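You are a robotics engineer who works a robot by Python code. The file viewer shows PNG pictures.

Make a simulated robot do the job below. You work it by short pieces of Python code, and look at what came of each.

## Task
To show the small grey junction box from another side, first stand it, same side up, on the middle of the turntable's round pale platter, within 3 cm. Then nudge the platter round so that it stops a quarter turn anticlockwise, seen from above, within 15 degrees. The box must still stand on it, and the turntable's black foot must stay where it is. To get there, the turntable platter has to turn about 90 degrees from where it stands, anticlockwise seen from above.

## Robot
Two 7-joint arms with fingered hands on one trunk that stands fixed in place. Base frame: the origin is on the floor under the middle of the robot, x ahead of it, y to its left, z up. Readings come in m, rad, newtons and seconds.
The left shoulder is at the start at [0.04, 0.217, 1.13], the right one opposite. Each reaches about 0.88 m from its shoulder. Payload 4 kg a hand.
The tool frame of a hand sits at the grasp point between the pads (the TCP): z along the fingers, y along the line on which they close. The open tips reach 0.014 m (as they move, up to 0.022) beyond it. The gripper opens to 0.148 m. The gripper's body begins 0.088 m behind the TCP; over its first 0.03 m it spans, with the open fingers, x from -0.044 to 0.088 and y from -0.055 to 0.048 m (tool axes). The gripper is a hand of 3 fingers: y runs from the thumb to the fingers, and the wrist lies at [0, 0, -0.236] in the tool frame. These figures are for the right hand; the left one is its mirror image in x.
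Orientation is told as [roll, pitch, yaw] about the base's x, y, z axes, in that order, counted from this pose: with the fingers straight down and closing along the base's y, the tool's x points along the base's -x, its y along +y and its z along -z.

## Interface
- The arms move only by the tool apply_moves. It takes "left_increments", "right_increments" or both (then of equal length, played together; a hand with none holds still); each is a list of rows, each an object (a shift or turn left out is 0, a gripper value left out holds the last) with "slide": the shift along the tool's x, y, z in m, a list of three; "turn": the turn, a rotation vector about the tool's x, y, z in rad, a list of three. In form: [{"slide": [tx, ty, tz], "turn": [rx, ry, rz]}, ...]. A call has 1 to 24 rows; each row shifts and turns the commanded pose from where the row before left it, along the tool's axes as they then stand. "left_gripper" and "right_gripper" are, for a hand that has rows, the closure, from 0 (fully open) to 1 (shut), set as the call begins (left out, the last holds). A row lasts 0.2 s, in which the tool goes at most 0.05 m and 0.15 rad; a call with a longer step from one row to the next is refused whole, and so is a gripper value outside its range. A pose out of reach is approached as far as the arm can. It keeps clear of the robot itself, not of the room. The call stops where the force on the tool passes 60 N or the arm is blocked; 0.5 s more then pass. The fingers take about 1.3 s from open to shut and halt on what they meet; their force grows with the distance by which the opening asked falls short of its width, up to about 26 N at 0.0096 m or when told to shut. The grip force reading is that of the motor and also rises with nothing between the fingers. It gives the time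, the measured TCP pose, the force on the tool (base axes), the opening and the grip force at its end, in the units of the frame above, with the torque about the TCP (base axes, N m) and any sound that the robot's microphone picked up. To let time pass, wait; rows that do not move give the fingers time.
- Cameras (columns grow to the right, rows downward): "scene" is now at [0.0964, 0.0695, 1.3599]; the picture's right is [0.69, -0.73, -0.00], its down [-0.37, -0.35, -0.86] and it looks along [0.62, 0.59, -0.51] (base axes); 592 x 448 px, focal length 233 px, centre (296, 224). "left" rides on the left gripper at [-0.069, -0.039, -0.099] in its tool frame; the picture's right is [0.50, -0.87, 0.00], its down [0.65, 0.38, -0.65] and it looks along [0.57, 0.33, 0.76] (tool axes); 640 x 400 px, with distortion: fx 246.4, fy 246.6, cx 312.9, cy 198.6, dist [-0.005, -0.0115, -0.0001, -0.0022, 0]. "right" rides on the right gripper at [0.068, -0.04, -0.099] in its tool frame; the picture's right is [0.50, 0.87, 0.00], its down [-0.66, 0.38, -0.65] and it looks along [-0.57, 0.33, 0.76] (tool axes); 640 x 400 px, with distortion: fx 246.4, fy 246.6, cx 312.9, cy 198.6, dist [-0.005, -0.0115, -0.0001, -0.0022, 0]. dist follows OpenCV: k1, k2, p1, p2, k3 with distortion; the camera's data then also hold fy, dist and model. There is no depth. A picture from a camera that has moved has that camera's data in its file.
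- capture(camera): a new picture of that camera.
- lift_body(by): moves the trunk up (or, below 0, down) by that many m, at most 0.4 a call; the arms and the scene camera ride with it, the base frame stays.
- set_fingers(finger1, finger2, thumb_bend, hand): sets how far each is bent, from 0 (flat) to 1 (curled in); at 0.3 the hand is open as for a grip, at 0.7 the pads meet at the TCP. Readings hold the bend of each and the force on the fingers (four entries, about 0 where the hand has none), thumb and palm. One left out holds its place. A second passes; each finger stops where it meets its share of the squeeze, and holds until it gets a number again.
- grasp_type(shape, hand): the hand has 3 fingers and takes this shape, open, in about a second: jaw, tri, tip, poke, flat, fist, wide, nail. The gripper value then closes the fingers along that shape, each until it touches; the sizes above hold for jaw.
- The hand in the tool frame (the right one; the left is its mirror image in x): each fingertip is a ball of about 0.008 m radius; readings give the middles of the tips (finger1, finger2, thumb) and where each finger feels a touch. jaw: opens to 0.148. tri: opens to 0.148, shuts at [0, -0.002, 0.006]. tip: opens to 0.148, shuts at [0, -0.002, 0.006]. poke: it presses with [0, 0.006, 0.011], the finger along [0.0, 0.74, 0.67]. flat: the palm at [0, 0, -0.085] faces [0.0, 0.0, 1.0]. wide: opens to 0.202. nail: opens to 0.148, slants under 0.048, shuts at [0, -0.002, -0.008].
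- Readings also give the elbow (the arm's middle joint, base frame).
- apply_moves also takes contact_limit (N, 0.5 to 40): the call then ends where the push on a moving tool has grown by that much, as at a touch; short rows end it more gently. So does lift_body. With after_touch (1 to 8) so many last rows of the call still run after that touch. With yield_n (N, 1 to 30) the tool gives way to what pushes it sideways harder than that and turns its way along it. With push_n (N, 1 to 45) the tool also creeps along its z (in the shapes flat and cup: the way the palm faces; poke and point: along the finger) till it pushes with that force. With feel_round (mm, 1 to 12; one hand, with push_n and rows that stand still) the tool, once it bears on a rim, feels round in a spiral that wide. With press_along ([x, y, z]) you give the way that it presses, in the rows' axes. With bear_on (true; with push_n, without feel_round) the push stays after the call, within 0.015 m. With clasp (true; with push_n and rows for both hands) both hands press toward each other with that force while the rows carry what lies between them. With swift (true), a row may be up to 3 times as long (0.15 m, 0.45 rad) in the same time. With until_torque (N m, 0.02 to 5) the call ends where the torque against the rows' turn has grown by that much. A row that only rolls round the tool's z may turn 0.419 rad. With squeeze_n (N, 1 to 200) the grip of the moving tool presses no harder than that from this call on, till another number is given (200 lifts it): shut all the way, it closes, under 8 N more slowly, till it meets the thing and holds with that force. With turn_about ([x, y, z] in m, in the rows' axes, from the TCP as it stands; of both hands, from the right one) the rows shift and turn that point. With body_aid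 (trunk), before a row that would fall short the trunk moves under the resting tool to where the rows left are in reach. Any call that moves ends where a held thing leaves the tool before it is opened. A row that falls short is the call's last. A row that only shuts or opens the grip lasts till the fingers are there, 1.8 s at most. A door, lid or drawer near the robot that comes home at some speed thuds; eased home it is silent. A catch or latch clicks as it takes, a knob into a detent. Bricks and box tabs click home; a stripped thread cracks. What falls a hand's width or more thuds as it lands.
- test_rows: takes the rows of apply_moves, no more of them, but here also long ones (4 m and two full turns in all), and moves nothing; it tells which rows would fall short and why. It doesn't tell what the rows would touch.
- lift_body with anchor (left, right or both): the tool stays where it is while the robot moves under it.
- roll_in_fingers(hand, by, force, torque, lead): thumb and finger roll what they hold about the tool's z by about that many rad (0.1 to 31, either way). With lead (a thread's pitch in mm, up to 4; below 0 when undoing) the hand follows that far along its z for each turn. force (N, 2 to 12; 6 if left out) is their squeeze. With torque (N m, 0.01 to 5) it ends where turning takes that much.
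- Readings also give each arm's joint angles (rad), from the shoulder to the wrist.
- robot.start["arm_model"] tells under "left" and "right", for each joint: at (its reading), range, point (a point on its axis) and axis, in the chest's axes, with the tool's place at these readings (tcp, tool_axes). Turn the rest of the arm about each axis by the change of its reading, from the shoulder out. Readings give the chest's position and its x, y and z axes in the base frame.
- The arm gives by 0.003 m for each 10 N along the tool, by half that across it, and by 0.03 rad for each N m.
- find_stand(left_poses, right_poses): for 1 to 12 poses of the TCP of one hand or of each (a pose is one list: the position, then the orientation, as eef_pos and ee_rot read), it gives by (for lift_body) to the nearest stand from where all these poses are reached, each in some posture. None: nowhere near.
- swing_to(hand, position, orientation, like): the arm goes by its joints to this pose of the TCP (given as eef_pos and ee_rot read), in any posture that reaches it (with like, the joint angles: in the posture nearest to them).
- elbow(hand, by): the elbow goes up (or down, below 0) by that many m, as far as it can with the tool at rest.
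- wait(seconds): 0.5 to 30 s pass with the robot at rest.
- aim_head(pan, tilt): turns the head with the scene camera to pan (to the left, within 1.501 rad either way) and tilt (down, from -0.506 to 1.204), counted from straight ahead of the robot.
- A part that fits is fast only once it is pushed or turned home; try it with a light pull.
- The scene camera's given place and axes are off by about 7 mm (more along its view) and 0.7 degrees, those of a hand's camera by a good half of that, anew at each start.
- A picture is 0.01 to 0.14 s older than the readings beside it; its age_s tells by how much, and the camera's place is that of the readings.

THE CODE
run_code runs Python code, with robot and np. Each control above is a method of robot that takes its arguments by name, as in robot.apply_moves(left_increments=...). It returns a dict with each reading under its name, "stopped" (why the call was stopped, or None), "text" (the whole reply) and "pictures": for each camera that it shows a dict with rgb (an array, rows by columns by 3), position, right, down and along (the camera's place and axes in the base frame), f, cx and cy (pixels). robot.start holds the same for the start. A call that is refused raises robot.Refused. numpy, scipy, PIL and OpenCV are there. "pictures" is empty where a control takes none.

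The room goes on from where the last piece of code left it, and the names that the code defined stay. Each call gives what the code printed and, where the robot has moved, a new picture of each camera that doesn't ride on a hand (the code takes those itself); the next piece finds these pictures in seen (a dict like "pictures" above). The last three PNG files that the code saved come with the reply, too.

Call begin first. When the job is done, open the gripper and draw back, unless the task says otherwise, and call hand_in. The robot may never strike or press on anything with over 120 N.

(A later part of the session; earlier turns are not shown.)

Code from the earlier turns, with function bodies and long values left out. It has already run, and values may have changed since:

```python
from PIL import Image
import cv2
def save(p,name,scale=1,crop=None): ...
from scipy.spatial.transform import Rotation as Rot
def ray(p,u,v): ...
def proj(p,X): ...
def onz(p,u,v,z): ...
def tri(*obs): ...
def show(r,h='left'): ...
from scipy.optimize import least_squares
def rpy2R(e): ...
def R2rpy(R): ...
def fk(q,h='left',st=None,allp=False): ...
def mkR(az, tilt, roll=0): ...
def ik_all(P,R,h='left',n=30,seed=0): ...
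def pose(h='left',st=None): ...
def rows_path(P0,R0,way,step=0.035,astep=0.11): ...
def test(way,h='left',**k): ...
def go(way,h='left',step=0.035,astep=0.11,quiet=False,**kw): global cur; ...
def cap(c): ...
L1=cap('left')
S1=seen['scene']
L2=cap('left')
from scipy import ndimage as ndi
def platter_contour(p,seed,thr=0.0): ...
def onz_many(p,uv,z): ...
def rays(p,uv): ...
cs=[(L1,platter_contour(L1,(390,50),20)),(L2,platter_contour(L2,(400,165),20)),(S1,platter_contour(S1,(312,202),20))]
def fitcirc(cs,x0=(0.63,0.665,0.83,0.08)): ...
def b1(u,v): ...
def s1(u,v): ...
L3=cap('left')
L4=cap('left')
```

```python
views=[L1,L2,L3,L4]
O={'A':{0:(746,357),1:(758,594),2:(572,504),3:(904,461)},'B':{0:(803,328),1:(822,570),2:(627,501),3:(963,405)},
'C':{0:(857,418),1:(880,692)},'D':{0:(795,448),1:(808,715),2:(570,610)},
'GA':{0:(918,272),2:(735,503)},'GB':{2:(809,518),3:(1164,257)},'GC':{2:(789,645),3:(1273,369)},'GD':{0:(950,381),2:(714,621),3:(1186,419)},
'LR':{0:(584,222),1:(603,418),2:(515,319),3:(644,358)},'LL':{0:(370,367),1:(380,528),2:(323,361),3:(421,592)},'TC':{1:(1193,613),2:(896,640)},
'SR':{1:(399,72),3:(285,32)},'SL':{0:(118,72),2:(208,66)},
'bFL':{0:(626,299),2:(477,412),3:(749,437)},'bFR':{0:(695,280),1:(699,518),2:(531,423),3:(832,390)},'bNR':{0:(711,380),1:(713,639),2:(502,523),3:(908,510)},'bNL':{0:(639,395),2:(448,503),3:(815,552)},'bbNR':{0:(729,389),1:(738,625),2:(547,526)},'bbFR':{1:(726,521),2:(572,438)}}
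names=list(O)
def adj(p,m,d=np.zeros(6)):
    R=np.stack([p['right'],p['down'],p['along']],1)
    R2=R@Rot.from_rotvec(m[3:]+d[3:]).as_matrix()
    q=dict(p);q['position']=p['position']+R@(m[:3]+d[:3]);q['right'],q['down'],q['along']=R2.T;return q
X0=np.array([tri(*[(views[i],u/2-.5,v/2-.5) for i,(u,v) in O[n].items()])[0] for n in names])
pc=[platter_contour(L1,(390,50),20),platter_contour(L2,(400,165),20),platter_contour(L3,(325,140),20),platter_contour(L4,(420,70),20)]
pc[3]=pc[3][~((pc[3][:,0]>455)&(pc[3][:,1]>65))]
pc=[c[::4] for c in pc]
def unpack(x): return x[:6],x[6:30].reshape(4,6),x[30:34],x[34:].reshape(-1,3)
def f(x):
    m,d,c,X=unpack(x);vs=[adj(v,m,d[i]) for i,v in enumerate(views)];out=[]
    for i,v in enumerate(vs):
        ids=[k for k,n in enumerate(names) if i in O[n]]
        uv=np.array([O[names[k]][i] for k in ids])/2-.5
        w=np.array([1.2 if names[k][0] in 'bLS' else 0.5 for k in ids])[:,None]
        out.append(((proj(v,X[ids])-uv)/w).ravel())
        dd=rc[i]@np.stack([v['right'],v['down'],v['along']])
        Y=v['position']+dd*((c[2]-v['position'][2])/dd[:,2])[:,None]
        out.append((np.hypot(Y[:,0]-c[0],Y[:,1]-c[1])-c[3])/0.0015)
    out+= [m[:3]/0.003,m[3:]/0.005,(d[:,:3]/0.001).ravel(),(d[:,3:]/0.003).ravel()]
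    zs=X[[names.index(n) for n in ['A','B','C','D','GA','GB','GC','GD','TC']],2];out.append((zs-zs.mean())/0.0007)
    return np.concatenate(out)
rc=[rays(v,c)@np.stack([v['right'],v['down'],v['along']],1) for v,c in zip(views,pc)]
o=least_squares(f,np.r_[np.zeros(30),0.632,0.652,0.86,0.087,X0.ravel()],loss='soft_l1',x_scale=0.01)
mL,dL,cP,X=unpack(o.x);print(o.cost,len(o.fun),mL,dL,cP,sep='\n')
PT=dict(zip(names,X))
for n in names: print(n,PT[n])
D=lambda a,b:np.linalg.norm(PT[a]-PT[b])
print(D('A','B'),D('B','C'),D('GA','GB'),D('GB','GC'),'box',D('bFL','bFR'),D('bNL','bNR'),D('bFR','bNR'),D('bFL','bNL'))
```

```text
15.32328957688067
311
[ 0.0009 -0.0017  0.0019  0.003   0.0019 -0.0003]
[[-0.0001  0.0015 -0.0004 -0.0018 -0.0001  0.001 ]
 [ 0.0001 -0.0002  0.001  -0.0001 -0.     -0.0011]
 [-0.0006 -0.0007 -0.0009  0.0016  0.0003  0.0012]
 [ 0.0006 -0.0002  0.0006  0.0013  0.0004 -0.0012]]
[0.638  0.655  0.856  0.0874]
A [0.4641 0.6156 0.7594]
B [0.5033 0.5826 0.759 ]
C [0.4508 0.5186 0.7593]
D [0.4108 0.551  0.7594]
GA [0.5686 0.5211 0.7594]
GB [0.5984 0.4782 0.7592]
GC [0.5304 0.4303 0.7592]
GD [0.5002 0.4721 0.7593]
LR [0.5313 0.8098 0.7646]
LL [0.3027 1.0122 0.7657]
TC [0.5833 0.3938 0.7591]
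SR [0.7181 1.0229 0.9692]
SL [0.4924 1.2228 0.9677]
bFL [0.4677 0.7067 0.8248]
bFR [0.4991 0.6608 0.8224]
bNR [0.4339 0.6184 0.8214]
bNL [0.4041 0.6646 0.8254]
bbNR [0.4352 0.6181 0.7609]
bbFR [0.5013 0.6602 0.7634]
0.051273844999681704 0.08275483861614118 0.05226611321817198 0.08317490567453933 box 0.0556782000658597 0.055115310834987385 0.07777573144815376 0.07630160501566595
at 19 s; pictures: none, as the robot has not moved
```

```python
azb=33.3
Rg=mkR(azb,33,0)
bc=np.array([0.4515,0.6625]);nl=np.array([-np.sin(np.radians(azb)),np.cos(np.radians(azb))]);fw=np.array([nl[1],-nl[0]])
G=np.r_[bc+nl*0.033-fw*0.003,0.798]
print(G)
test([(G+[0,0,0.10],Rg),(G,Rg),(G+[0,0,0.14],Rg),([0.63,0.672,0.94],Rg),([0.63,0.672,0.89],Rg)],step=0.049)
r=robot.set_fingers(finger1=0.56,finger2=0.56,thumb_bend=0.28,hand='left');cur=r
r=go([(G+[0,0,0.10],Rg)])
print(r['left_fingertips'],r['left_bend'])
L5=cap('left');save(L5,'l.png',2)
```

```text
[0.4309 0.6884 0.798 ]
17 every row is in reach
left fingertips at the last pose, as now bent (base frame): [[0.66, 0.74, 0.922], [0.56, 0.675, 0.845], [0.677, 0.605, 0.884]]
["left joints allow a turn about the tool's z of: [5.411, -3.142]"]
stopped: None t 21.6
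  eef_pos [0.4311, 0.6876, 0.8975]
  ee_rot [0.002, -0.574, 0.58]
  contact_force [0.3, -0.4, -0.1]
  moment [0.03, -0.01, 0.02]
  finger_gap 0.0952
  finger_force 0.1
  finger forces [0.0, 0.1, 0.0, 0.1, 0.0, 0.2]
  joint angles [0.993, 0.368, 1.145, 1.634, 0.426, -2.323, 1.546]
  elbow [0.3238, 0.3738, 0.9574]
[[-0.0295, 0.0171, 0.0057], [0.0285, 0.0173, 0.0068], [-0.0006, -0.0883, 0.0036]] [0.56, 0.56, 0.31]
at 22 s; pictures: scene, l.png
```

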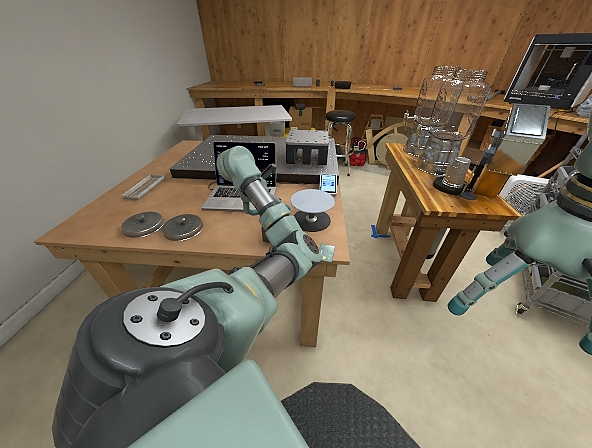

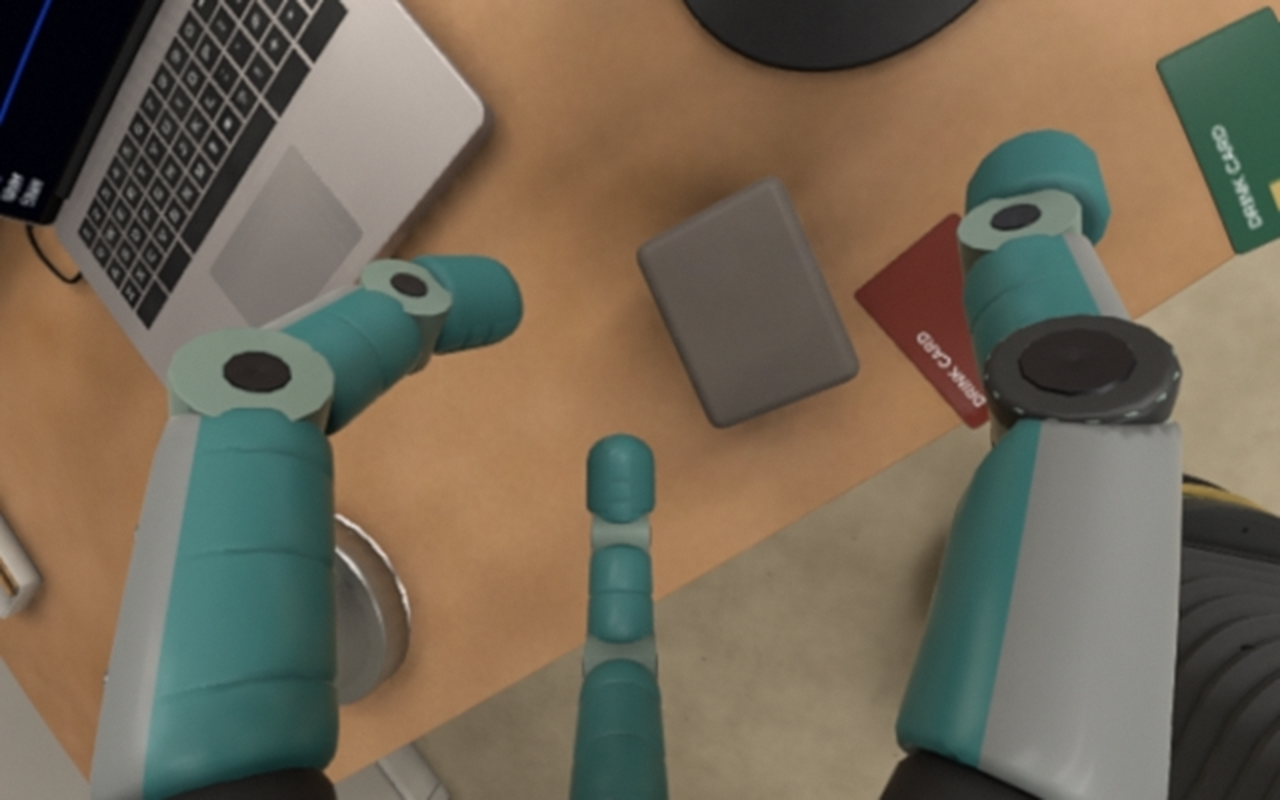

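```python
views.append(L5)
for n,uv in dict(A=(854,294),B=(950,213),D=(974,429),GA=(1156,64),GB=(1270,6),GD=(1238,255),LR=(492,112),bFL=(635,252),bFR=(775,173),bNR=(861,373),bNL=(717,431)).items(): O[n][4]=uv
def BA():
    global mL,dL,cP,PT
    nv=len(views)
    def unpack(x): return x[:6],x[6:6+6*nv].reshape(nv,6),x[6+6*nv:10+6*nv],x[10+6*nv:].reshape(-1,3)
    def f(x):
        m,d,c,X=unpack(x);vs=[adj(v,m,d[i]) for i,v in enumerate(views)];out=[]
        for i,v in enumerate(vs):
            ids=[k for k,n in enumerate(names) if i in O[n]]
            if ids:
                uv=np.array([O[names[k]][i] for k in ids])/2-.5
                w=np.array([1.5 if names[k][0] in 'bLS' else 0.5 for k in ids])[:,None]
                out.append(((proj(v,X[ids])-uv)/w).ravel())
            if i<len(rc) and rc[i] is not None:
                dd=rc[i]@np.stack([v['right'],v['down'],v['along']])
                Y=v['position']+dd*((c[2]-v['position'][2])/dd[:,2])[:,None]
                out.append((np.hypot(Y[:,0]-c[0],Y[:,1]-c[1])-c[3])/0.0015)
        out+= [m[:3]/0.003,m[3:]/0.005,(d[:,:3]/0.0007).ravel(),(d[:,3:]/0.002).ravel()]
        zs=X[[names.index(n) for n in ['A','B','C','D','GA','GB','GC','GD','TC']],2];out.append((zs-zs.mean())/0.0007)
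        return np.concatenate(out)
    o=least_squares(f,np.r_[np.zeros(6+6*nv),cP,np.array([PT[n] for n in names]).ravel()],loss='soft_l1',x_scale=0.01)
    mL,dL,cP,X=unpack(o.x);print(o.cost,len(o.fun),mL,dL,cP,sep='\n');PT=dict(zip(names,X))
BA()
for n in names: print(n,PT[n])
print(np.mean([PT[n] for n in ['bFL','bFR','bNR','bNL']],0))
d=PT['bFL']+PT['bFR']-PT['bNR']-PT['bNL'];print(np.degrees(np.arctan2(d[1],d[0])),np.linalg.norm(d)/2,D('bFL','bFR'),D('bNL','bNR'))
```

```text
21.453327562124837
339
[ 0.0022 -0.0015  0.0058  0.0048 -0.0001  0.0013]
[[-0.0003  0.001  -0.0001 -0.0019 -0.0009  0.0007]
 [ 0.0001 -0.      0.0007 -0.0003 -0.0001 -0.0006]
 [-0.0002 -0.0006 -0.0007  0.0014  0.0003  0.0008]
 [ 0.0002 -0.0002  0.0004  0.0008 -0.0003 -0.0009]
 [ 0.0003  0.     -0.0001  0.0002  0.001   0.0002]]
[0.6385 0.6564 0.8523 0.0874]
A [0.4644 0.6176 0.7553]
B [0.5037 0.5848 0.7546]
C [0.451  0.5206 0.7551]
D [0.4108 0.5529 0.7554]
GA [0.5683 0.5229 0.755 ]
GB [0.5989 0.4801 0.7552]
GC [0.5304 0.4322 0.7549]
GD [0.5002 0.4741 0.755 ]
LR [0.5323 0.81   0.7633]
LL [0.3038 1.0141 0.7634]
TC [0.5833 0.3957 0.7549]
SR [0.7194 1.0242 0.9665]
SL [0.4937 1.2241 0.9655]
bFL [0.4682 0.7085 0.8213]
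bFR [0.4999 0.6617 0.8205]
bNR [0.435  0.6195 0.8196]
bNL [0.4045 0.6662 0.8223]
bbNR [0.4355 0.6202 0.7571]
bbFR [0.5017 0.6622 0.7597]
[0.4519 0.664  0.8209]
33.301245597070796 0.07693393792405263 0.0564913647173443 0.05584354929952224
at 22 s; pictures: none, as the robot has not moved
```

```python
bc=np.array([0.452,0.664])
G=np.r_[bc+nl*0.032-fw*0.003,0.795]
r=go([(G,Rg)],step=0.015,contact_limit=3)
print(r['left_fingertips'],r['left_bend'])
L6=cap('left');save(L6,'l.png',2)
```

```text
["left joints allow a turn about the tool's z of: [5.585, -3.491]"]
stopped: None t 26.3
  eef_pos [0.4322, 0.6893, 0.7924]
  ee_rot [0.003, -0.573, 0.58]
  contact_force [0.3, 0.1, 0.0]
  moment [0.02, 0.01, -0.02]
  finger_gap 0.0952
  finger_force 0.0
  finger forces [0.0, 0.1, 0.0, 0.0, 0.1, 0.0]
  joint angles [0.74, 0.335, 1.18, 1.538, 0.466, -2.019, 1.485]
  elbow [0.271, 0.3631, 0.8884]
[[-0.0295, 0.0171, 0.0057], [0.0285, 0.0173, 0.0068], [-0.0006, -0.0883, 0.0036]] [0.56, 0.56, 0.31]
at 26 s; pictures: scene, l.png
```

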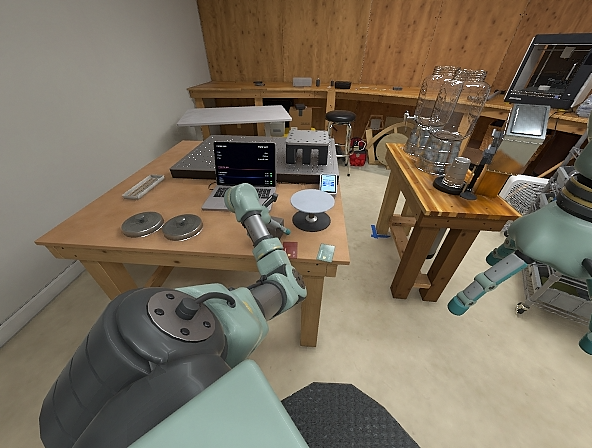

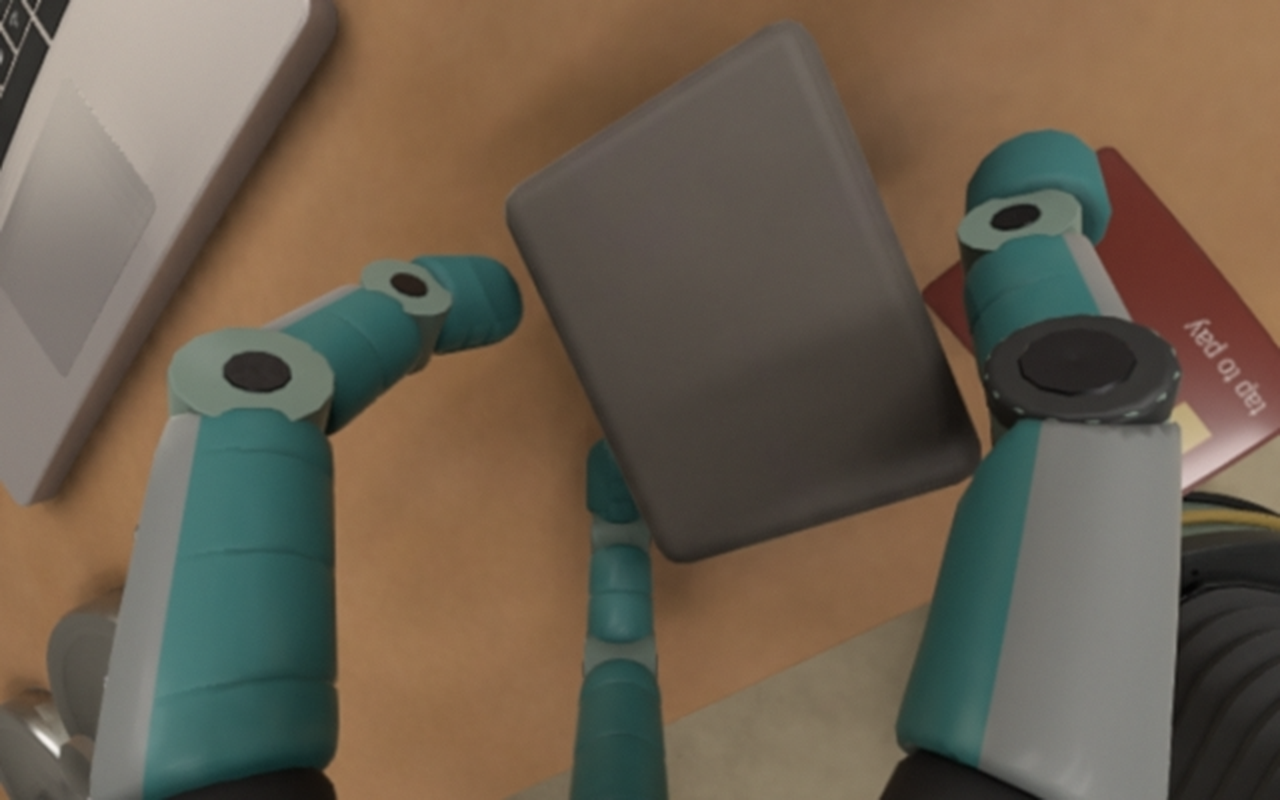

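```python
views.append(L6)
for n,uv in dict(A=(919,293),B=(1109,143),bFL=(499,203),bFR=(797,11),bNR=(986,472),bNL=(674,569)).items(): O[n][5]=uv
BA()
P,R=pose()
for n in ['bFL','bFR','bNR','bNL','A']: print(n,PT[n],R.T@(PT[n]-P))
G=np.r_[bc+nl*0.022-fw*0.003,0.794]
r=go([(G,Rg)],step=0.005,contact_limit=2)
r=robot.set_fingers(thumb_bend=0.40,hand='left');cur=r;print(r['left_fingertips'],r['left_bend'],r['left_finger forces'])
L7=cap('left');save(L7,'l.png',2)
```

```text
27.26251370219068
357
[ 0.0024 -0.0017  0.0056  0.004  -0.0008  0.0016]
[[-0.0003  0.001  -0.0001 -0.002  -0.001   0.0006]
 [ 0.0001 -0.      0.0007 -0.0002 -0.0002 -0.0006]
 [-0.0002 -0.0006 -0.0005  0.0016  0.0003  0.0008]
 [ 0.0001 -0.0002  0.0004  0.0008 -0.0004 -0.0009]
 [ 0.0002  0.0002 -0.0001  0.0001  0.0007  0.0001]
 [ 0.0002 -0.0002  0.     -0.0001  0.0003  0.0003]]
[0.6385 0.6564 0.8523 0.0874]
bFL [0.4682 0.7086 0.8208] [-0.0496 -0.0036 -0.0018]
bFR [0.4997 0.661  0.8203] [-0.0496 -0.0606 -0.0014]
bNR [0.435  0.6194 0.821 ] [ 0.0147 -0.0599 -0.0437]
bNL [0.4045 0.6659 0.8218] [ 0.0143 -0.0043 -0.0443]
A [0.464  0.6181 0.7548] [ 0.0308 -0.0771  0.0246]
["left joints allow a turn about the tool's z of: [5.585, -3.491]"]
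stopped: None t 27.3
  eef_pos [0.4367, 0.6828, 0.7957]
  ee_rot [0.004, -0.575, 0.58]
  contact_force [-0.5, -0.7, 0.2]
  moment [-0.01, -0.02, 0.0]
  finger_gap 0.0952
  finger_force 0.2
  finger forces [0.0, 0.1, 0.0, 0.1, 0.0, 0.0]
  joint angles [0.749, 0.316, 1.173, 1.557, 0.456, -2.025, 1.492]
  elbow [0.279, 0.3566, 0.8888]
[[-0.0295, 0.0171, 0.0057], [0.0285, 0.0173, 0.0068], [0.0002, -0.0631, 0.0064]] [0.56, 0.56, 0.42] [0.0, 0.0, 0.0, 0.0, 0.1, 0.0]
at 28 s; pictures: scene, l.png
```

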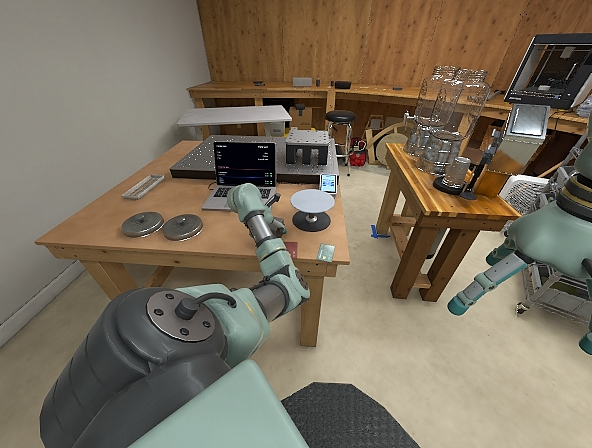

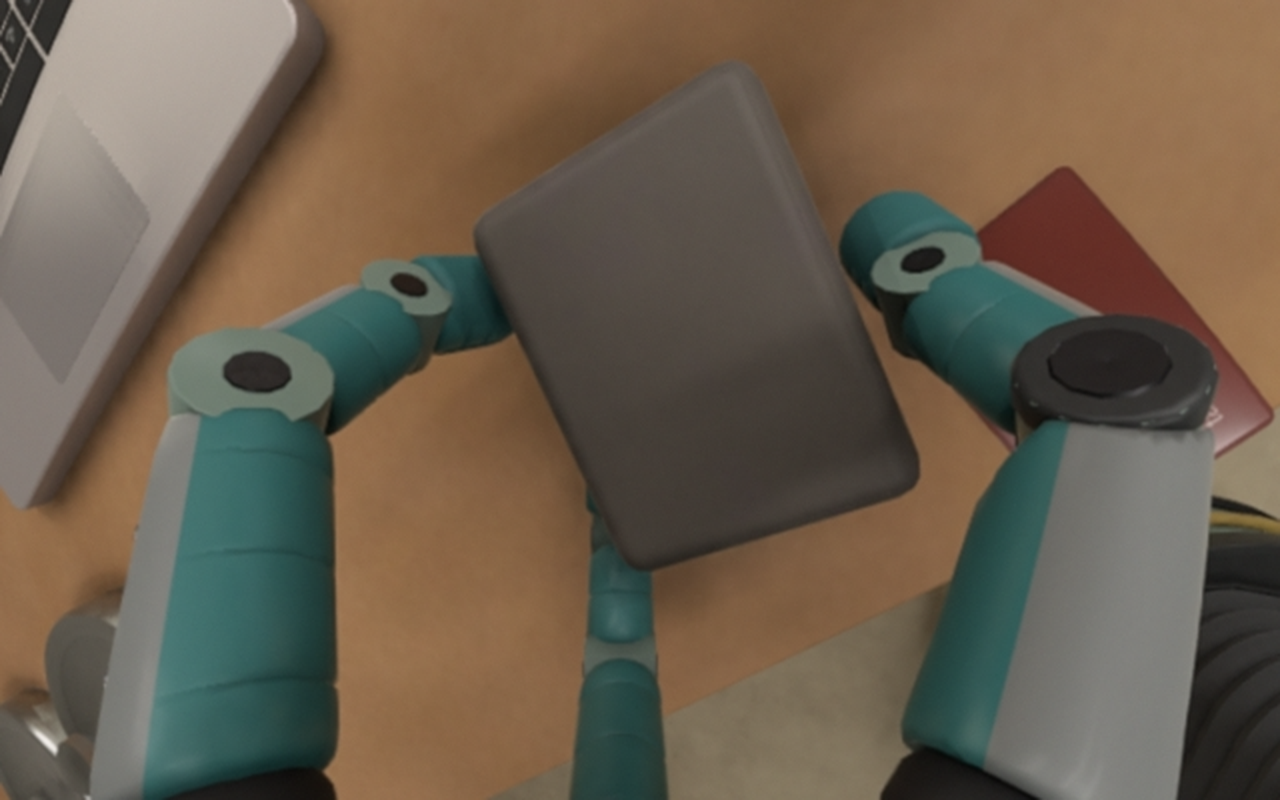

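```python
z3=[{'slide':[0,0,0]}]*3
r=robot.apply_moves(left_increments=z3,squeeze_n=16);cur=r;print(r['left_contact_force'],r['left_bend'])
F0=np.array(robot.wait(seconds=1)['left_contact_force']);print(F0)
r=robot.set_fingers(finger1=0.66,finger2=0.66,thumb_bend=0.56,hand='left');cur=r
r=robot.wait(seconds=1);cur=r
print('\n'.join(x for x in r['text'].split('\n') if not x.startswith('right')))
L8=cap('left');save(L8,'l.png',2)
```

```text
[0.0, -0.2, 0.2] [0.56, 0.56, 0.42]
[-0.8  0.  -0.2]
clock: 32.0
left_eef_pos: [0.4359, 0.6816, 0.7962]
left_ee_rot: [0.003, -0.577, 0.583]
left_contact_force: [-1.1, -0.9, 3.9]
left_mean force: [-0.83, -0.69, 4.06]
left_moment: [0.04, 0.04, 0.03]
left_finger_gap: 0.0609
left_finger_force: 13.1
left_shape: fingers
left_bend: [0.54, 0.55, 0.47]
left_finger forces: [6.1, 6.7, 0.0, 0.0, 13.1, 0.0]
left_fingertips: [[-0.0288, 0.0185, 0.0115], [0.0269, 0.0208, 0.0097], [0.0003, -0.0507, 0.006]]
left_touch: [[-0.0292, 0.0146, 0.0101], [0.0269, 0.0148, 0.0099], [0.0001, -0.0466, 0.0061]]
left_joint angles: [0.75, 0.316, 1.173, 1.56, 0.457, -2.025, 1.494]
left_elbow: [0.279, 0.3566, 0.8888]
trunk travel left (down, up): [-0.3, 0.206]
chest position: [0.0037, 0.0011, 1.1277]
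chest axes: [[1.0, 0.0, -0.0039], [0.0, 1.0, -0.0013], [0.0039, 0.0013, 1.0]]
head pan, tilt: [0.901, 0.649]
at 32 s; pictures: scene, l.png
```

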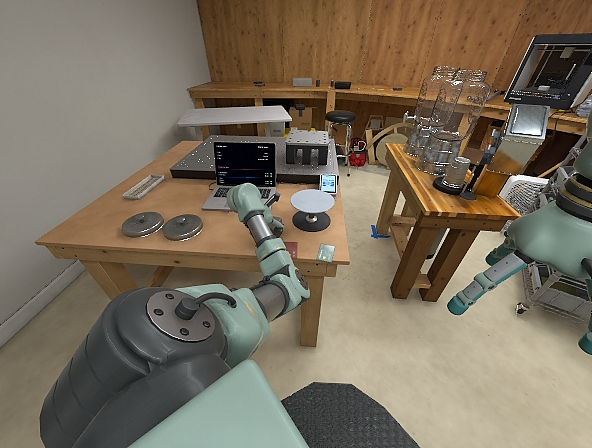

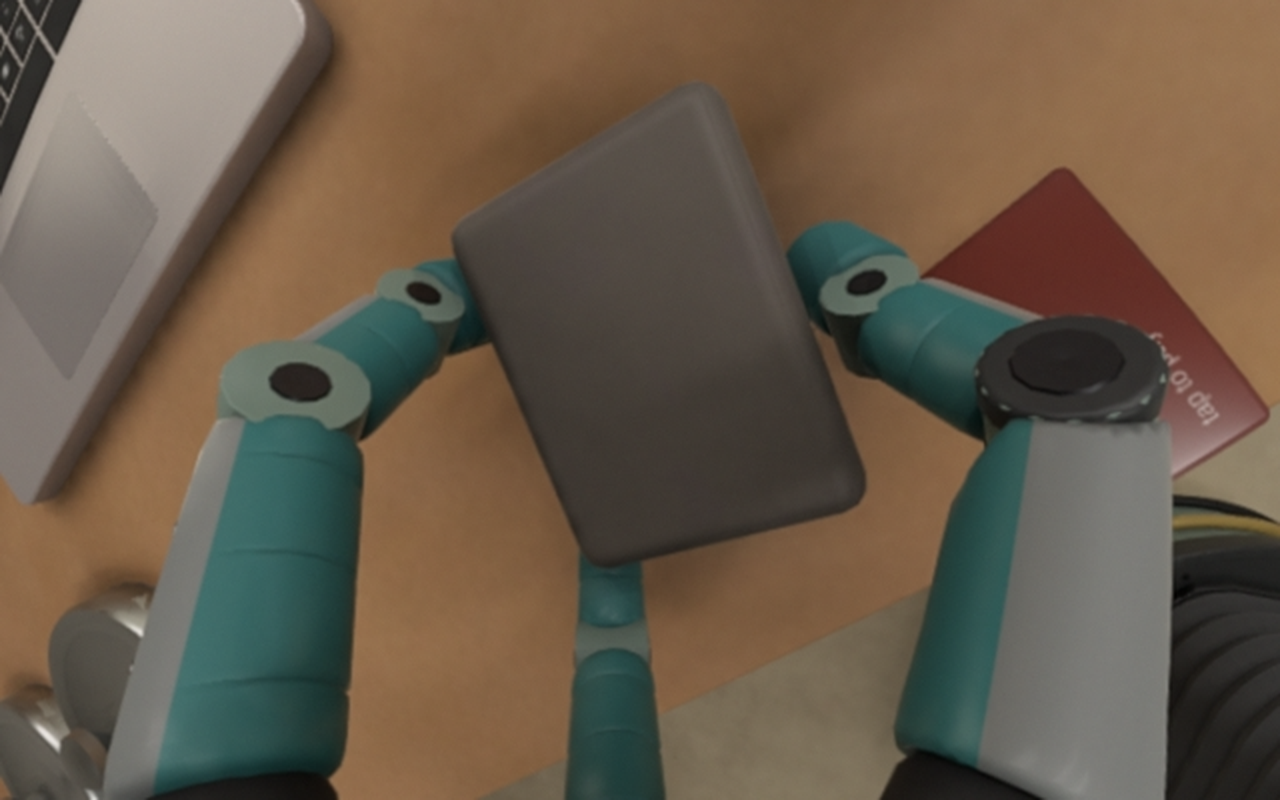

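```python
P,R=pose();Pg,Rg1=P.copy(),R.copy()
r=go([(P+[0,0,0.03],R)],step=0.008,quiet=True)
r=go([(P+[0,0,0.135],R)],step=0.02,quiet=True)
r=robot.wait(seconds=1);cur=r
def lt(r): print('\n'.join(x for x in r['text'].split('\n') if not x.startswith(('right','chest','head','trunk'))))
lt(r)
L9=cap('left');save(L9,'l.png',2)
```

```text
["left joints allow a turn about the tool's z of: [5.585, -3.665]"]
["left joints allow a turn about the tool's z of: [5.585, -2.967]"]
clock: 36.1
left_eef_pos: [0.4354, 0.6804, 0.9307]
left_ee_rot: [0.006, -0.576, 0.58]
left_contact_force: [-0.1, 0.8, -0.6]
left_mean force: [-0.2, 0.0, -1.2]
left_moment: [0.0, 0.05, 0.0]
left_finger_gap: 0.0609
left_finger_force: 12.3
left_shape: fingers
left_bend: [0.54, 0.55, 0.47]
left_finger forces: [6.8, 6.3, 0.1, 0.0, 12.9, 0.1]
left_fingertips: [[-0.029, 0.0198, 0.0116], [0.0275, 0.0192, 0.0097], [0.0003, -0.0507, 0.006]]
left_touch: [[-0.0274, 0.0136, 0.0101], [0.0283, 0.0147, 0.0096], [0.0001, -0.0454, 0.006]]
left_joint angles: [1.087, 0.356, 1.124, 1.662, 0.375, -2.389, 1.548]
left_elbow: [0.3382, 0.3669, 0.9875]
at 36 s; pictures: scene, l.png
```

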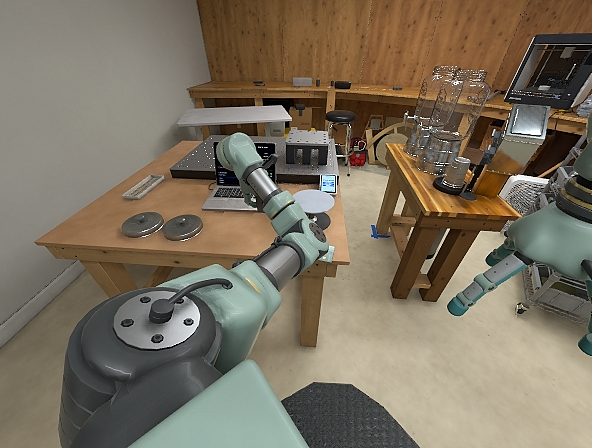

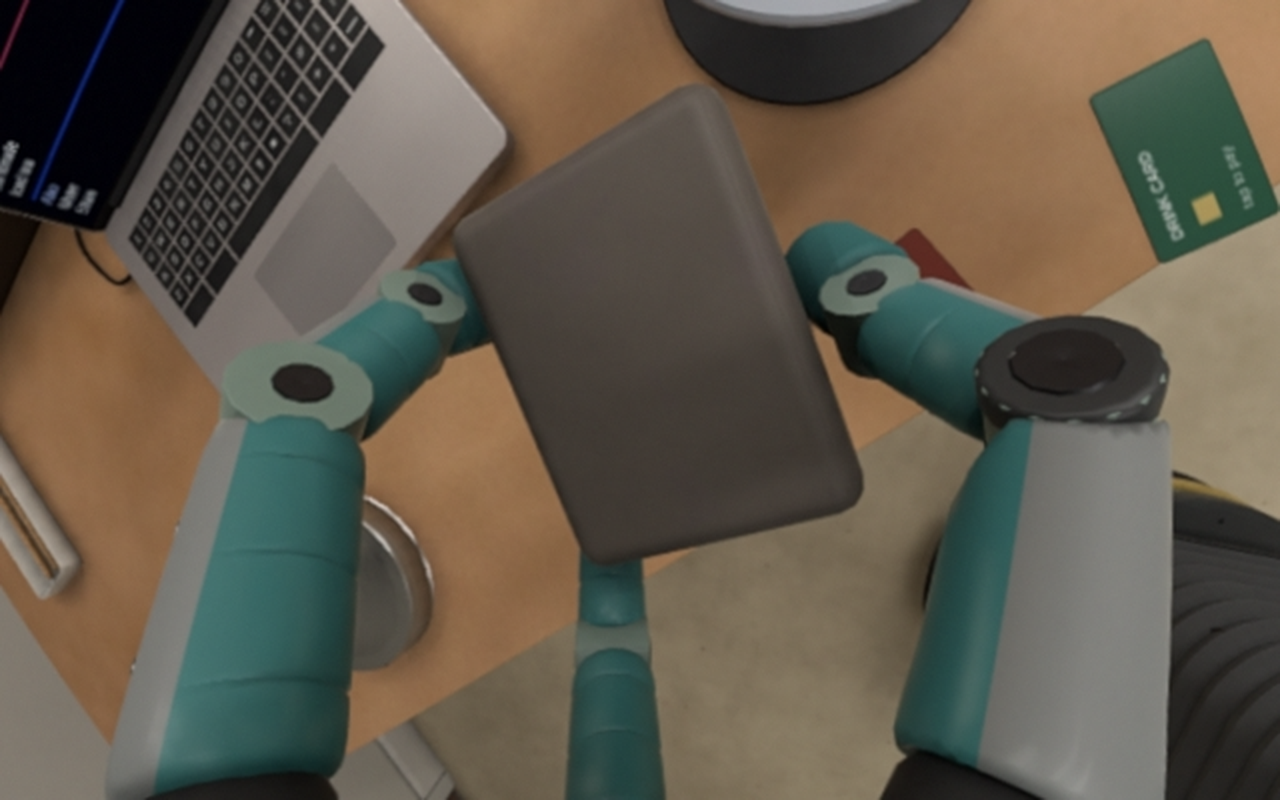

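```python
BL,BW,BH=0.0772,0.0562,0.066
def boxtop(c,rv):
    Rb=Rot.from_rotvec(rv).as_matrix()
    return c+np.array([[BL/2,BW/2,0],[BL/2,-BW/2,0],[-BL/2,-BW/2,0],[-BL/2,BW/2,0]])@Rb.T
def pnp(p,uv,c0,az):
    v=adj(p,mL);uv=np.array(uv)/2-.5
    o=least_squares(lambda x:(proj(v,boxtop(x[:3],x[3:]))-uv).ravel(),np.r_[c0,0,0,np.radians(az)],x_scale=0.01)
    return o.x[:3],Rot.from_rotvec(o.x[3:]).as_euler('xyz',degrees=True),np.abs(o.fun).max()
print('before',pnp(L6,[(499,203),(797,11),(986,472),(674,569)],[.452,.664,.82],33))
print('before',pnp(L7,[(467,223),(741,51),(926,485),(632,578)],[.452,.664,.82],33))
c,e,_=pnp(L9,[(447,232),(701,76),(869,501),(594,572)],[.452,.664,.955],33);print(c,e,_)
P,R=pose();off=c-P;print(off)
tgt=np.r_[cP[:2]-off[:2],P[2]+0.005];print(tgt)
test([(P+[0,0,.01],R),(tgt,R),(tgt-[0,0,0.06],R)])
```

```text
before (array([0.4511, 0.6634, 0.8209]), array([ 0.6105, -1.5336, 33.1549]), np.float64(0.5772598768438542))
before (array([0.4538, 0.6629, 0.8209]), array([ 1.6135,  0.7019, 33.0909]), np.float64(0.438723059692137))
[0.4466 0.6694 0.9566] [-1.2854  0.9652 31.3704] 0.2856691459679723
[ 0.0112 -0.011   0.0259]
[0.6273 0.6675 0.9357]
9 every row is in reach
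left fingertips at the last pose, as now bent (base frame): [[0.642, 0.701, 0.884], [0.601, 0.675, 0.854], [0.658, 0.627, 0.872]]
at 36 s; pictures: scene
```

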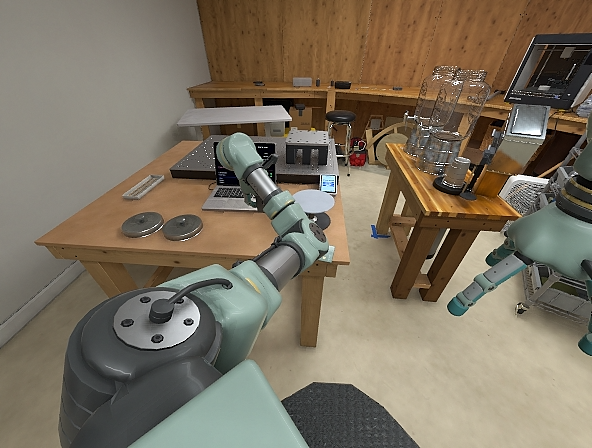

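```python
r=go([(P+[0,0,.01],R),(tgt,R)],step=0.018)
print(r['left_finger forces'])
L10=cap('left');save(L10,'l.png',2)
def overlay(p,name,m=None,extra=None,scale=2,crop=None):
    v=adj(p,m) if m is not None else p
    im=cv2.resize(np.asarray(p['rgb']).astype(np.uint8),None,fx=scale,fy=scale,interpolation=cv2.INTER_CUBIC)
    a=np.radians(np.arange(0,360,10));pts=np.stack([cP[0]+cP[3]*np.cos(a),cP[1]+cP[3]*np.sin(a),cP[2]+0*a],1)
    if extra is not None: pts=np.r_[pts,extra]
    ok=(pts-v['position'])@v['along']>0.02
    for u in proj(v,pts[ok]):
        if abs(u).max()<2000: cv2.circle(im,(int((u[0]+.5)*scale),int((u[1]+.5)*scale)),2,(255,0,0),-1)
    im=Image.fromarray(im)
    if crop: im=im.crop([c*scale for c in crop])
    im.save(name)
overlay(L10,'l.png',mL)
```

```text
["left joints allow a turn about the tool's z of: [5.236, -1.745]"]
stopped: None t 39.2
  eef_pos [0.6262, 0.6683, 0.9372]
  ee_rot [0.003, -0.574, 0.581]
  contact_force [0.4, -0.5, -1.0]
  moment [-0.02, 0.04, 0.0]
  finger_gap 0.061
  finger_force 13.3
  finger forces [6.8, 6.3, 0.0, 0.1, 13.0, 0.2]
  joint angles [1.215, 0.456, 0.695, 0.895, 0.178, -1.784, 1.806]
  elbow [0.3488, 0.3913, 1.0387]
[6.8, 6.3, 0.0, 0.1, 13.0, 0.2]
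at 39 s; pictures: scene, l.png
```

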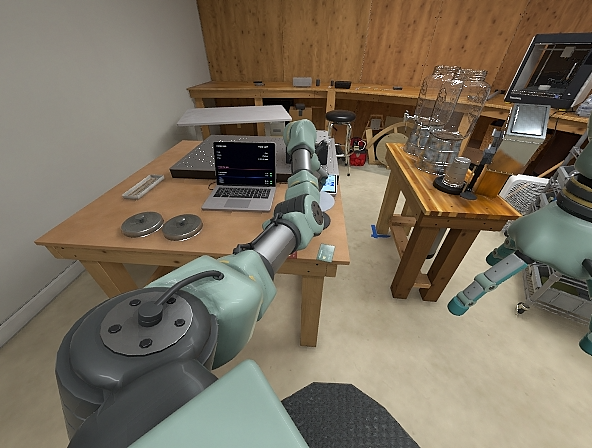

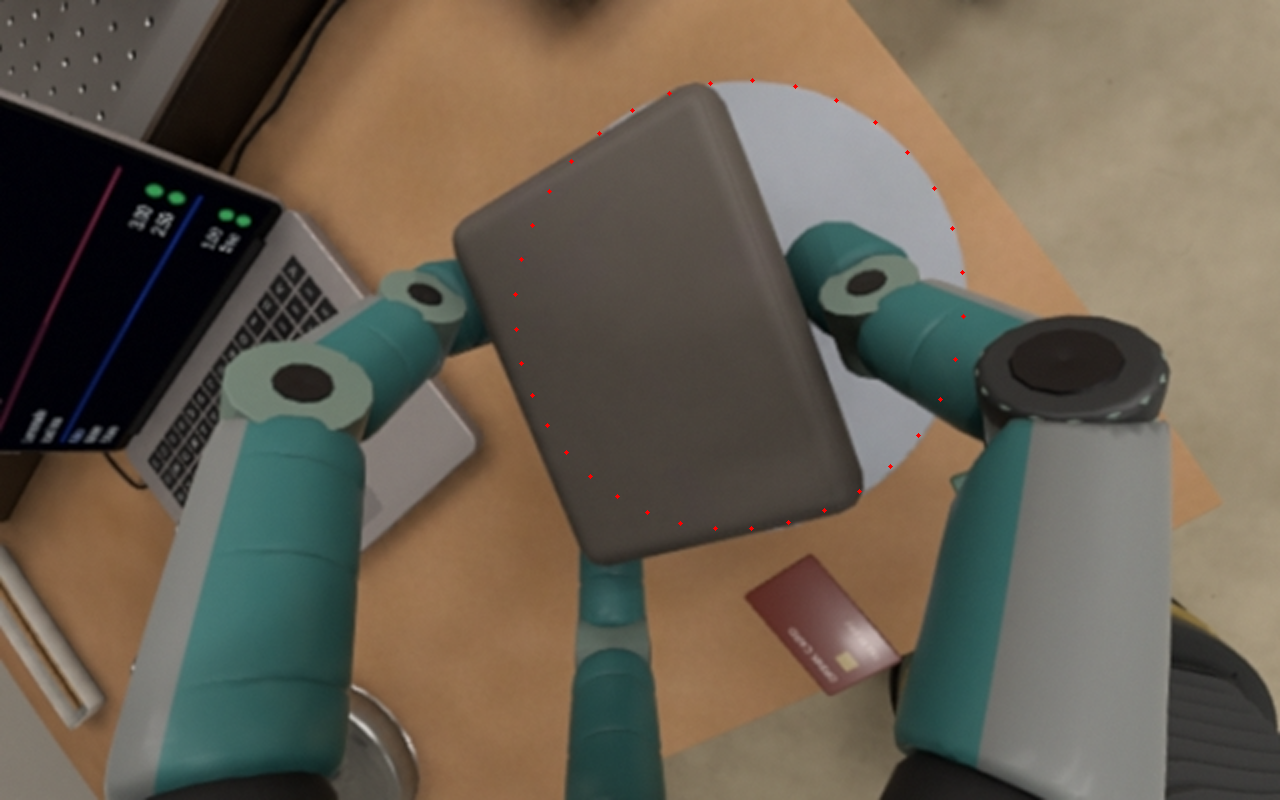

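```python
r=go([(np.r_[tgt[:2],0.908],R)],step=0.01,contact_limit=3)
if not r['stopped']:
    P,_=pose()
    r=robot.apply_moves(left_increments=[{'slide':list(R.T@np.array([0,0,-0.0015]))}]*16,contact_limit=2);cur=r
    print(r['stopped'])
r=robot.wait(seconds=1);cur=r;lt(r)
L11=cap('left');overlay(L11,'l.png',mL)
```

```text
["left joints allow a turn about the tool's z of: [5.236, -1.745]"]
stopped: None t 41.5
  eef_pos [0.6282, 0.6666, 0.9086]
  ee_rot [0.002, -0.579, 0.582]
  contact_force [0.3, 0.8, -1.1]
  moment [0.01, 0.05, 0.01]
  finger_gap 0.061
  finger_force 13.2
  finger forces [6.8, 6.3, 0.0, 0.0, 13.0, 0.0]
  joint angles [1.157, 0.449, 0.703, 0.895, 0.185, -1.721, 1.789]
  elbow [0.3405, 0.3943, 1.02]
stopped in row 10 (left hand): the force on the tool changed by as much as was asked; the commanded pose now lies on the row's line, as far along as the tool got
clock: 45.1
left_eef_pos: [0.6278, 0.6672, 0.8977]
left_ee_rot: [0.002, -0.579, 0.582]
left_contact_force: [-0.6, 0.9, 1.0]
left_mean force: [0.46, 0.05, 1.02]
left_moment: [0.04, 0.03, -0.03]
left_finger_gap: 0.061
left_finger_force: 13.6
left_shape: fingers
left_bend: [0.54, 0.55, 0.47]
left_finger forces: [6.5, 7.0, 0.1, 0.0, 13.2, 0.0]
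left_fingertips: [[-0.0291, 0.0189, 0.011], [0.0262, 0.0198, 0.0097], [0.0003, -0.0507, 0.006]]
left_touch: [[-0.0288, 0.0137, 0.0095], [0.0264, 0.0152, 0.0098], [0.0001, -0.0459, 0.0062]]
left_joint angles: [1.136, 0.447, 0.707, 0.894, 0.187, -1.698, 1.784]
left_elbow: [0.3417, 0.3916, 1.0136]
at 45 s; pictures: scene, l.png
```

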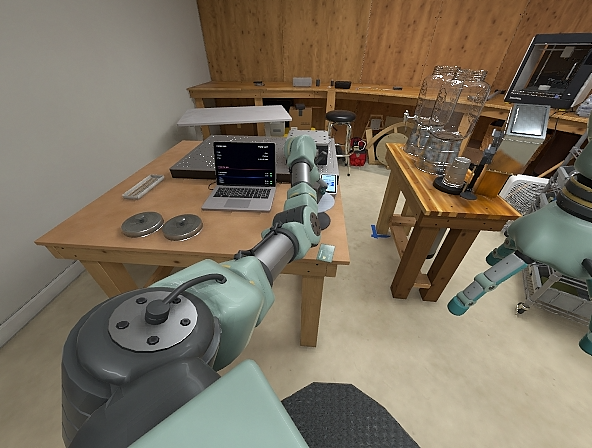

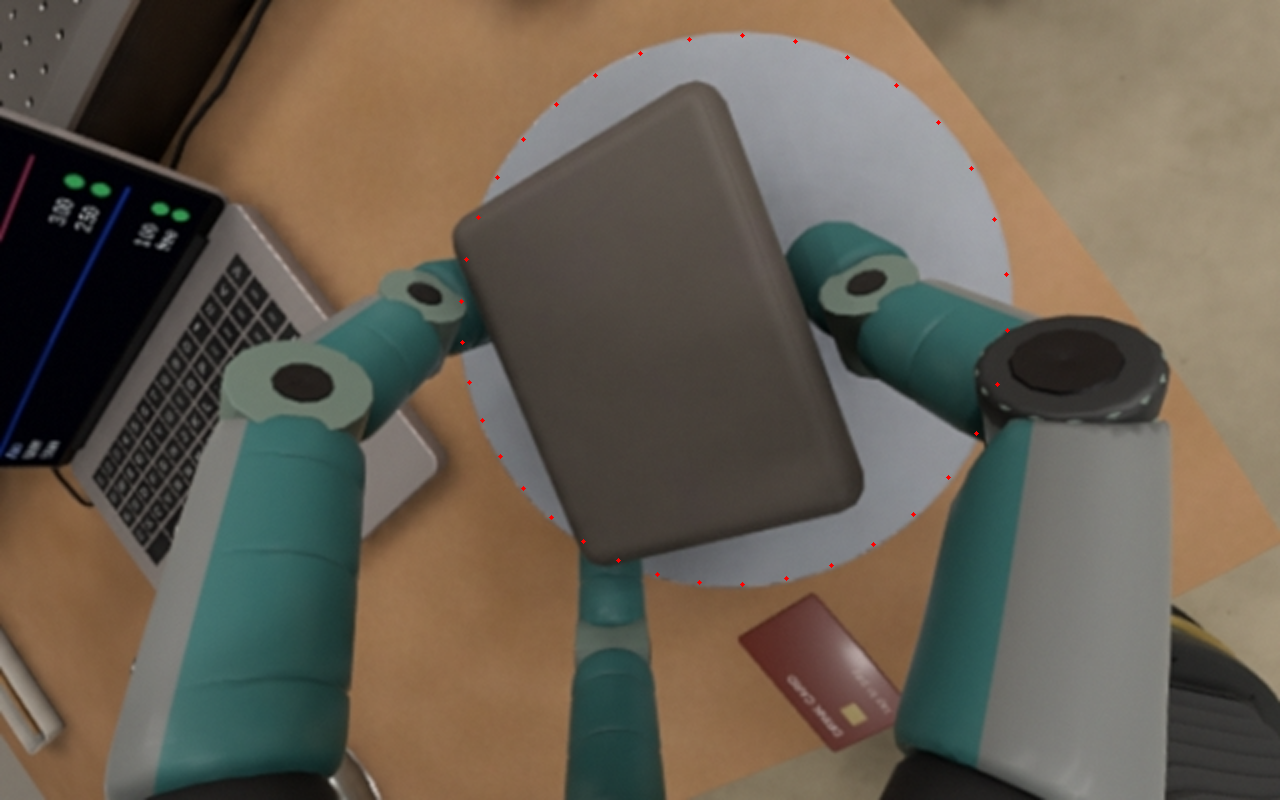

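```python
r=robot.set_fingers(finger1=0.51,finger2=0.51,thumb_bend=0.40,hand='left');cur=r;print(r['left_fingertips'],r['left_finger forces'],r['left_contact_force'])
r=robot.set_fingers(thumb_bend=0.3,hand='left');cur=r;print(r['left_fingertips'],r['left_finger forces'],r['left_contact_force'])
L12=cap('left');overlay(L12,'a.png',mL)
```

```text
[[-0.0376, 0.0217, 0.0058], [0.0378, 0.0225, 0.0053], [-0.0001, -0.0636, 0.0053]] [0.0, 0.0, 0.0, 0.0, 0.1, 0.0] [-0.3, 0.2, 0.5]
[[-0.0369, 0.0214, 0.0061], [0.0378, 0.0225, 0.0053], [-0.0004, -0.0765, 0.0073]] [0.0, 0.0, 0.0, 0.0, 0.0, 0.1] [-0.3, -0.4, -1.2]
at 48 s; pictures: scene, a.png
```

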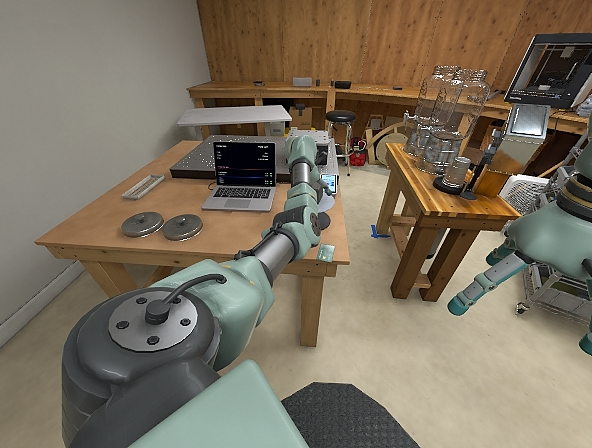

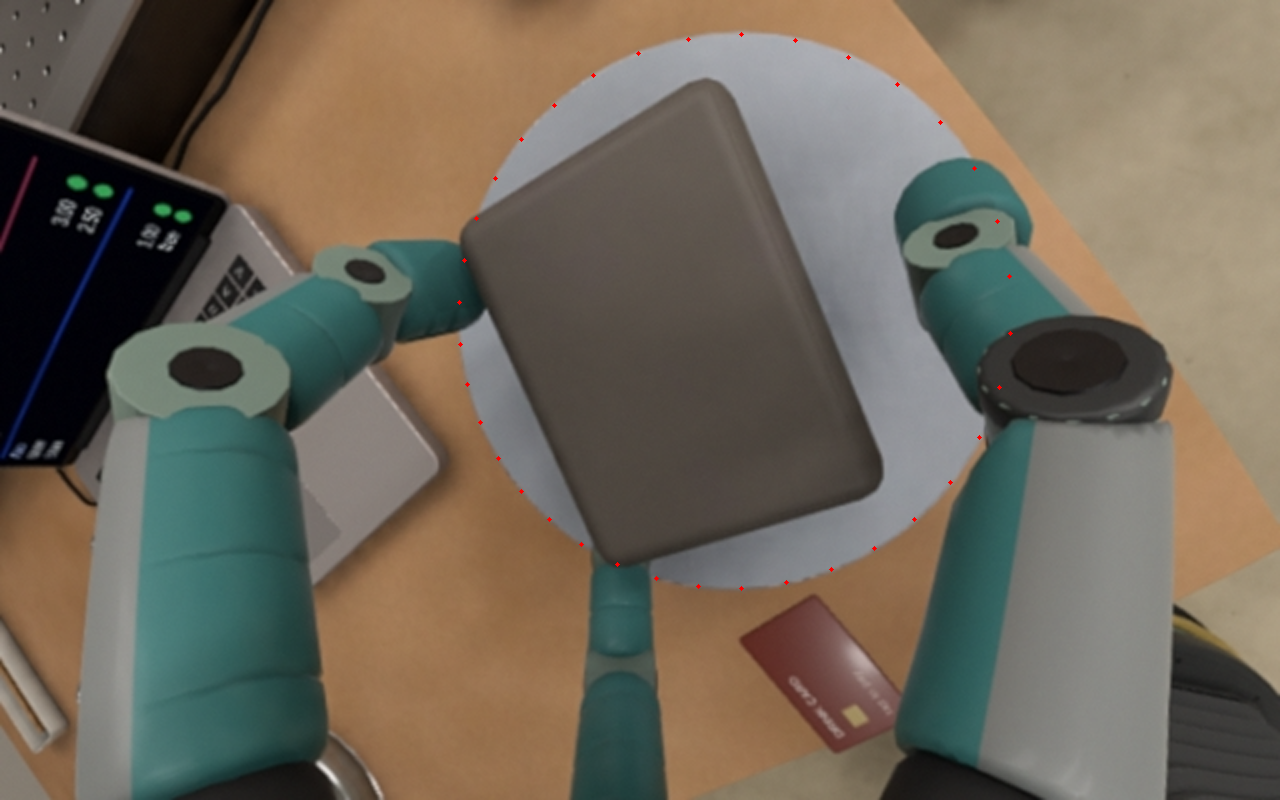

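```python
P,R=pose()
r=go([(P+np.r_[nl*0.008,0.003],R),(P+np.r_[nl*0.008,0.03],R)],step=0.008,quiet=True)
r=go([(P+np.r_[nl*0.008,0.10],R)],step=0.02)
L13=cap('left');overlay(L13,'a.png',mL)
r=go([([0.52,0.64,1.04],mkR(42,60,0))],step=0.03)
L14=cap('left');overlay(L14,'b.png',mL)
```

```text
["left joints allow a turn about the tool's z of: [5.236, -1.745]"]
["left joints allow a turn about the tool's z of: [5.236, -1.571]"]
stopped: None t 51.2
  eef_pos [0.6238, 0.6737, 0.9988]
  ee_rot [0.007, -0.58, 0.579]
  contact_force [-0.6, -0.5, -0.9]
  moment [0.0, 0.0, 0.01]
  finger_gap 0.0991
  finger_force 0.0
  finger forces [0.0, 0.0, 0.1, 0.0, 0.1, 0.0]
  joint angles [1.356, 0.468, 0.688, 0.855, 0.126, -1.861, 1.815]
  elbow [0.3541, 0.3968, 1.0827]
["left joints allow a turn about the tool's z of: [6.109, -4.363]"]
stopped: None t 52.9
  eef_pos [0.5218, 0.6401, 1.0381]
  ee_rot [0.004, -1.049, 0.73]
  contact_force [0.2, 0.3, 0.2]
  moment [-0.01, 0.01, 0.02]
  finger_gap 0.0991
  finger_force 0.0
  finger forces [0.0, 0.0, 0.1, 0.0, 0.0, 0.0]
  joint angles [1.002, 0.197, 0.848, 1.885, 0.307, -1.957, 1.688]
  elbow [0.3475, 0.3117, 0.9533]
at 53 s; pictures: scene, a.png, b.png
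```

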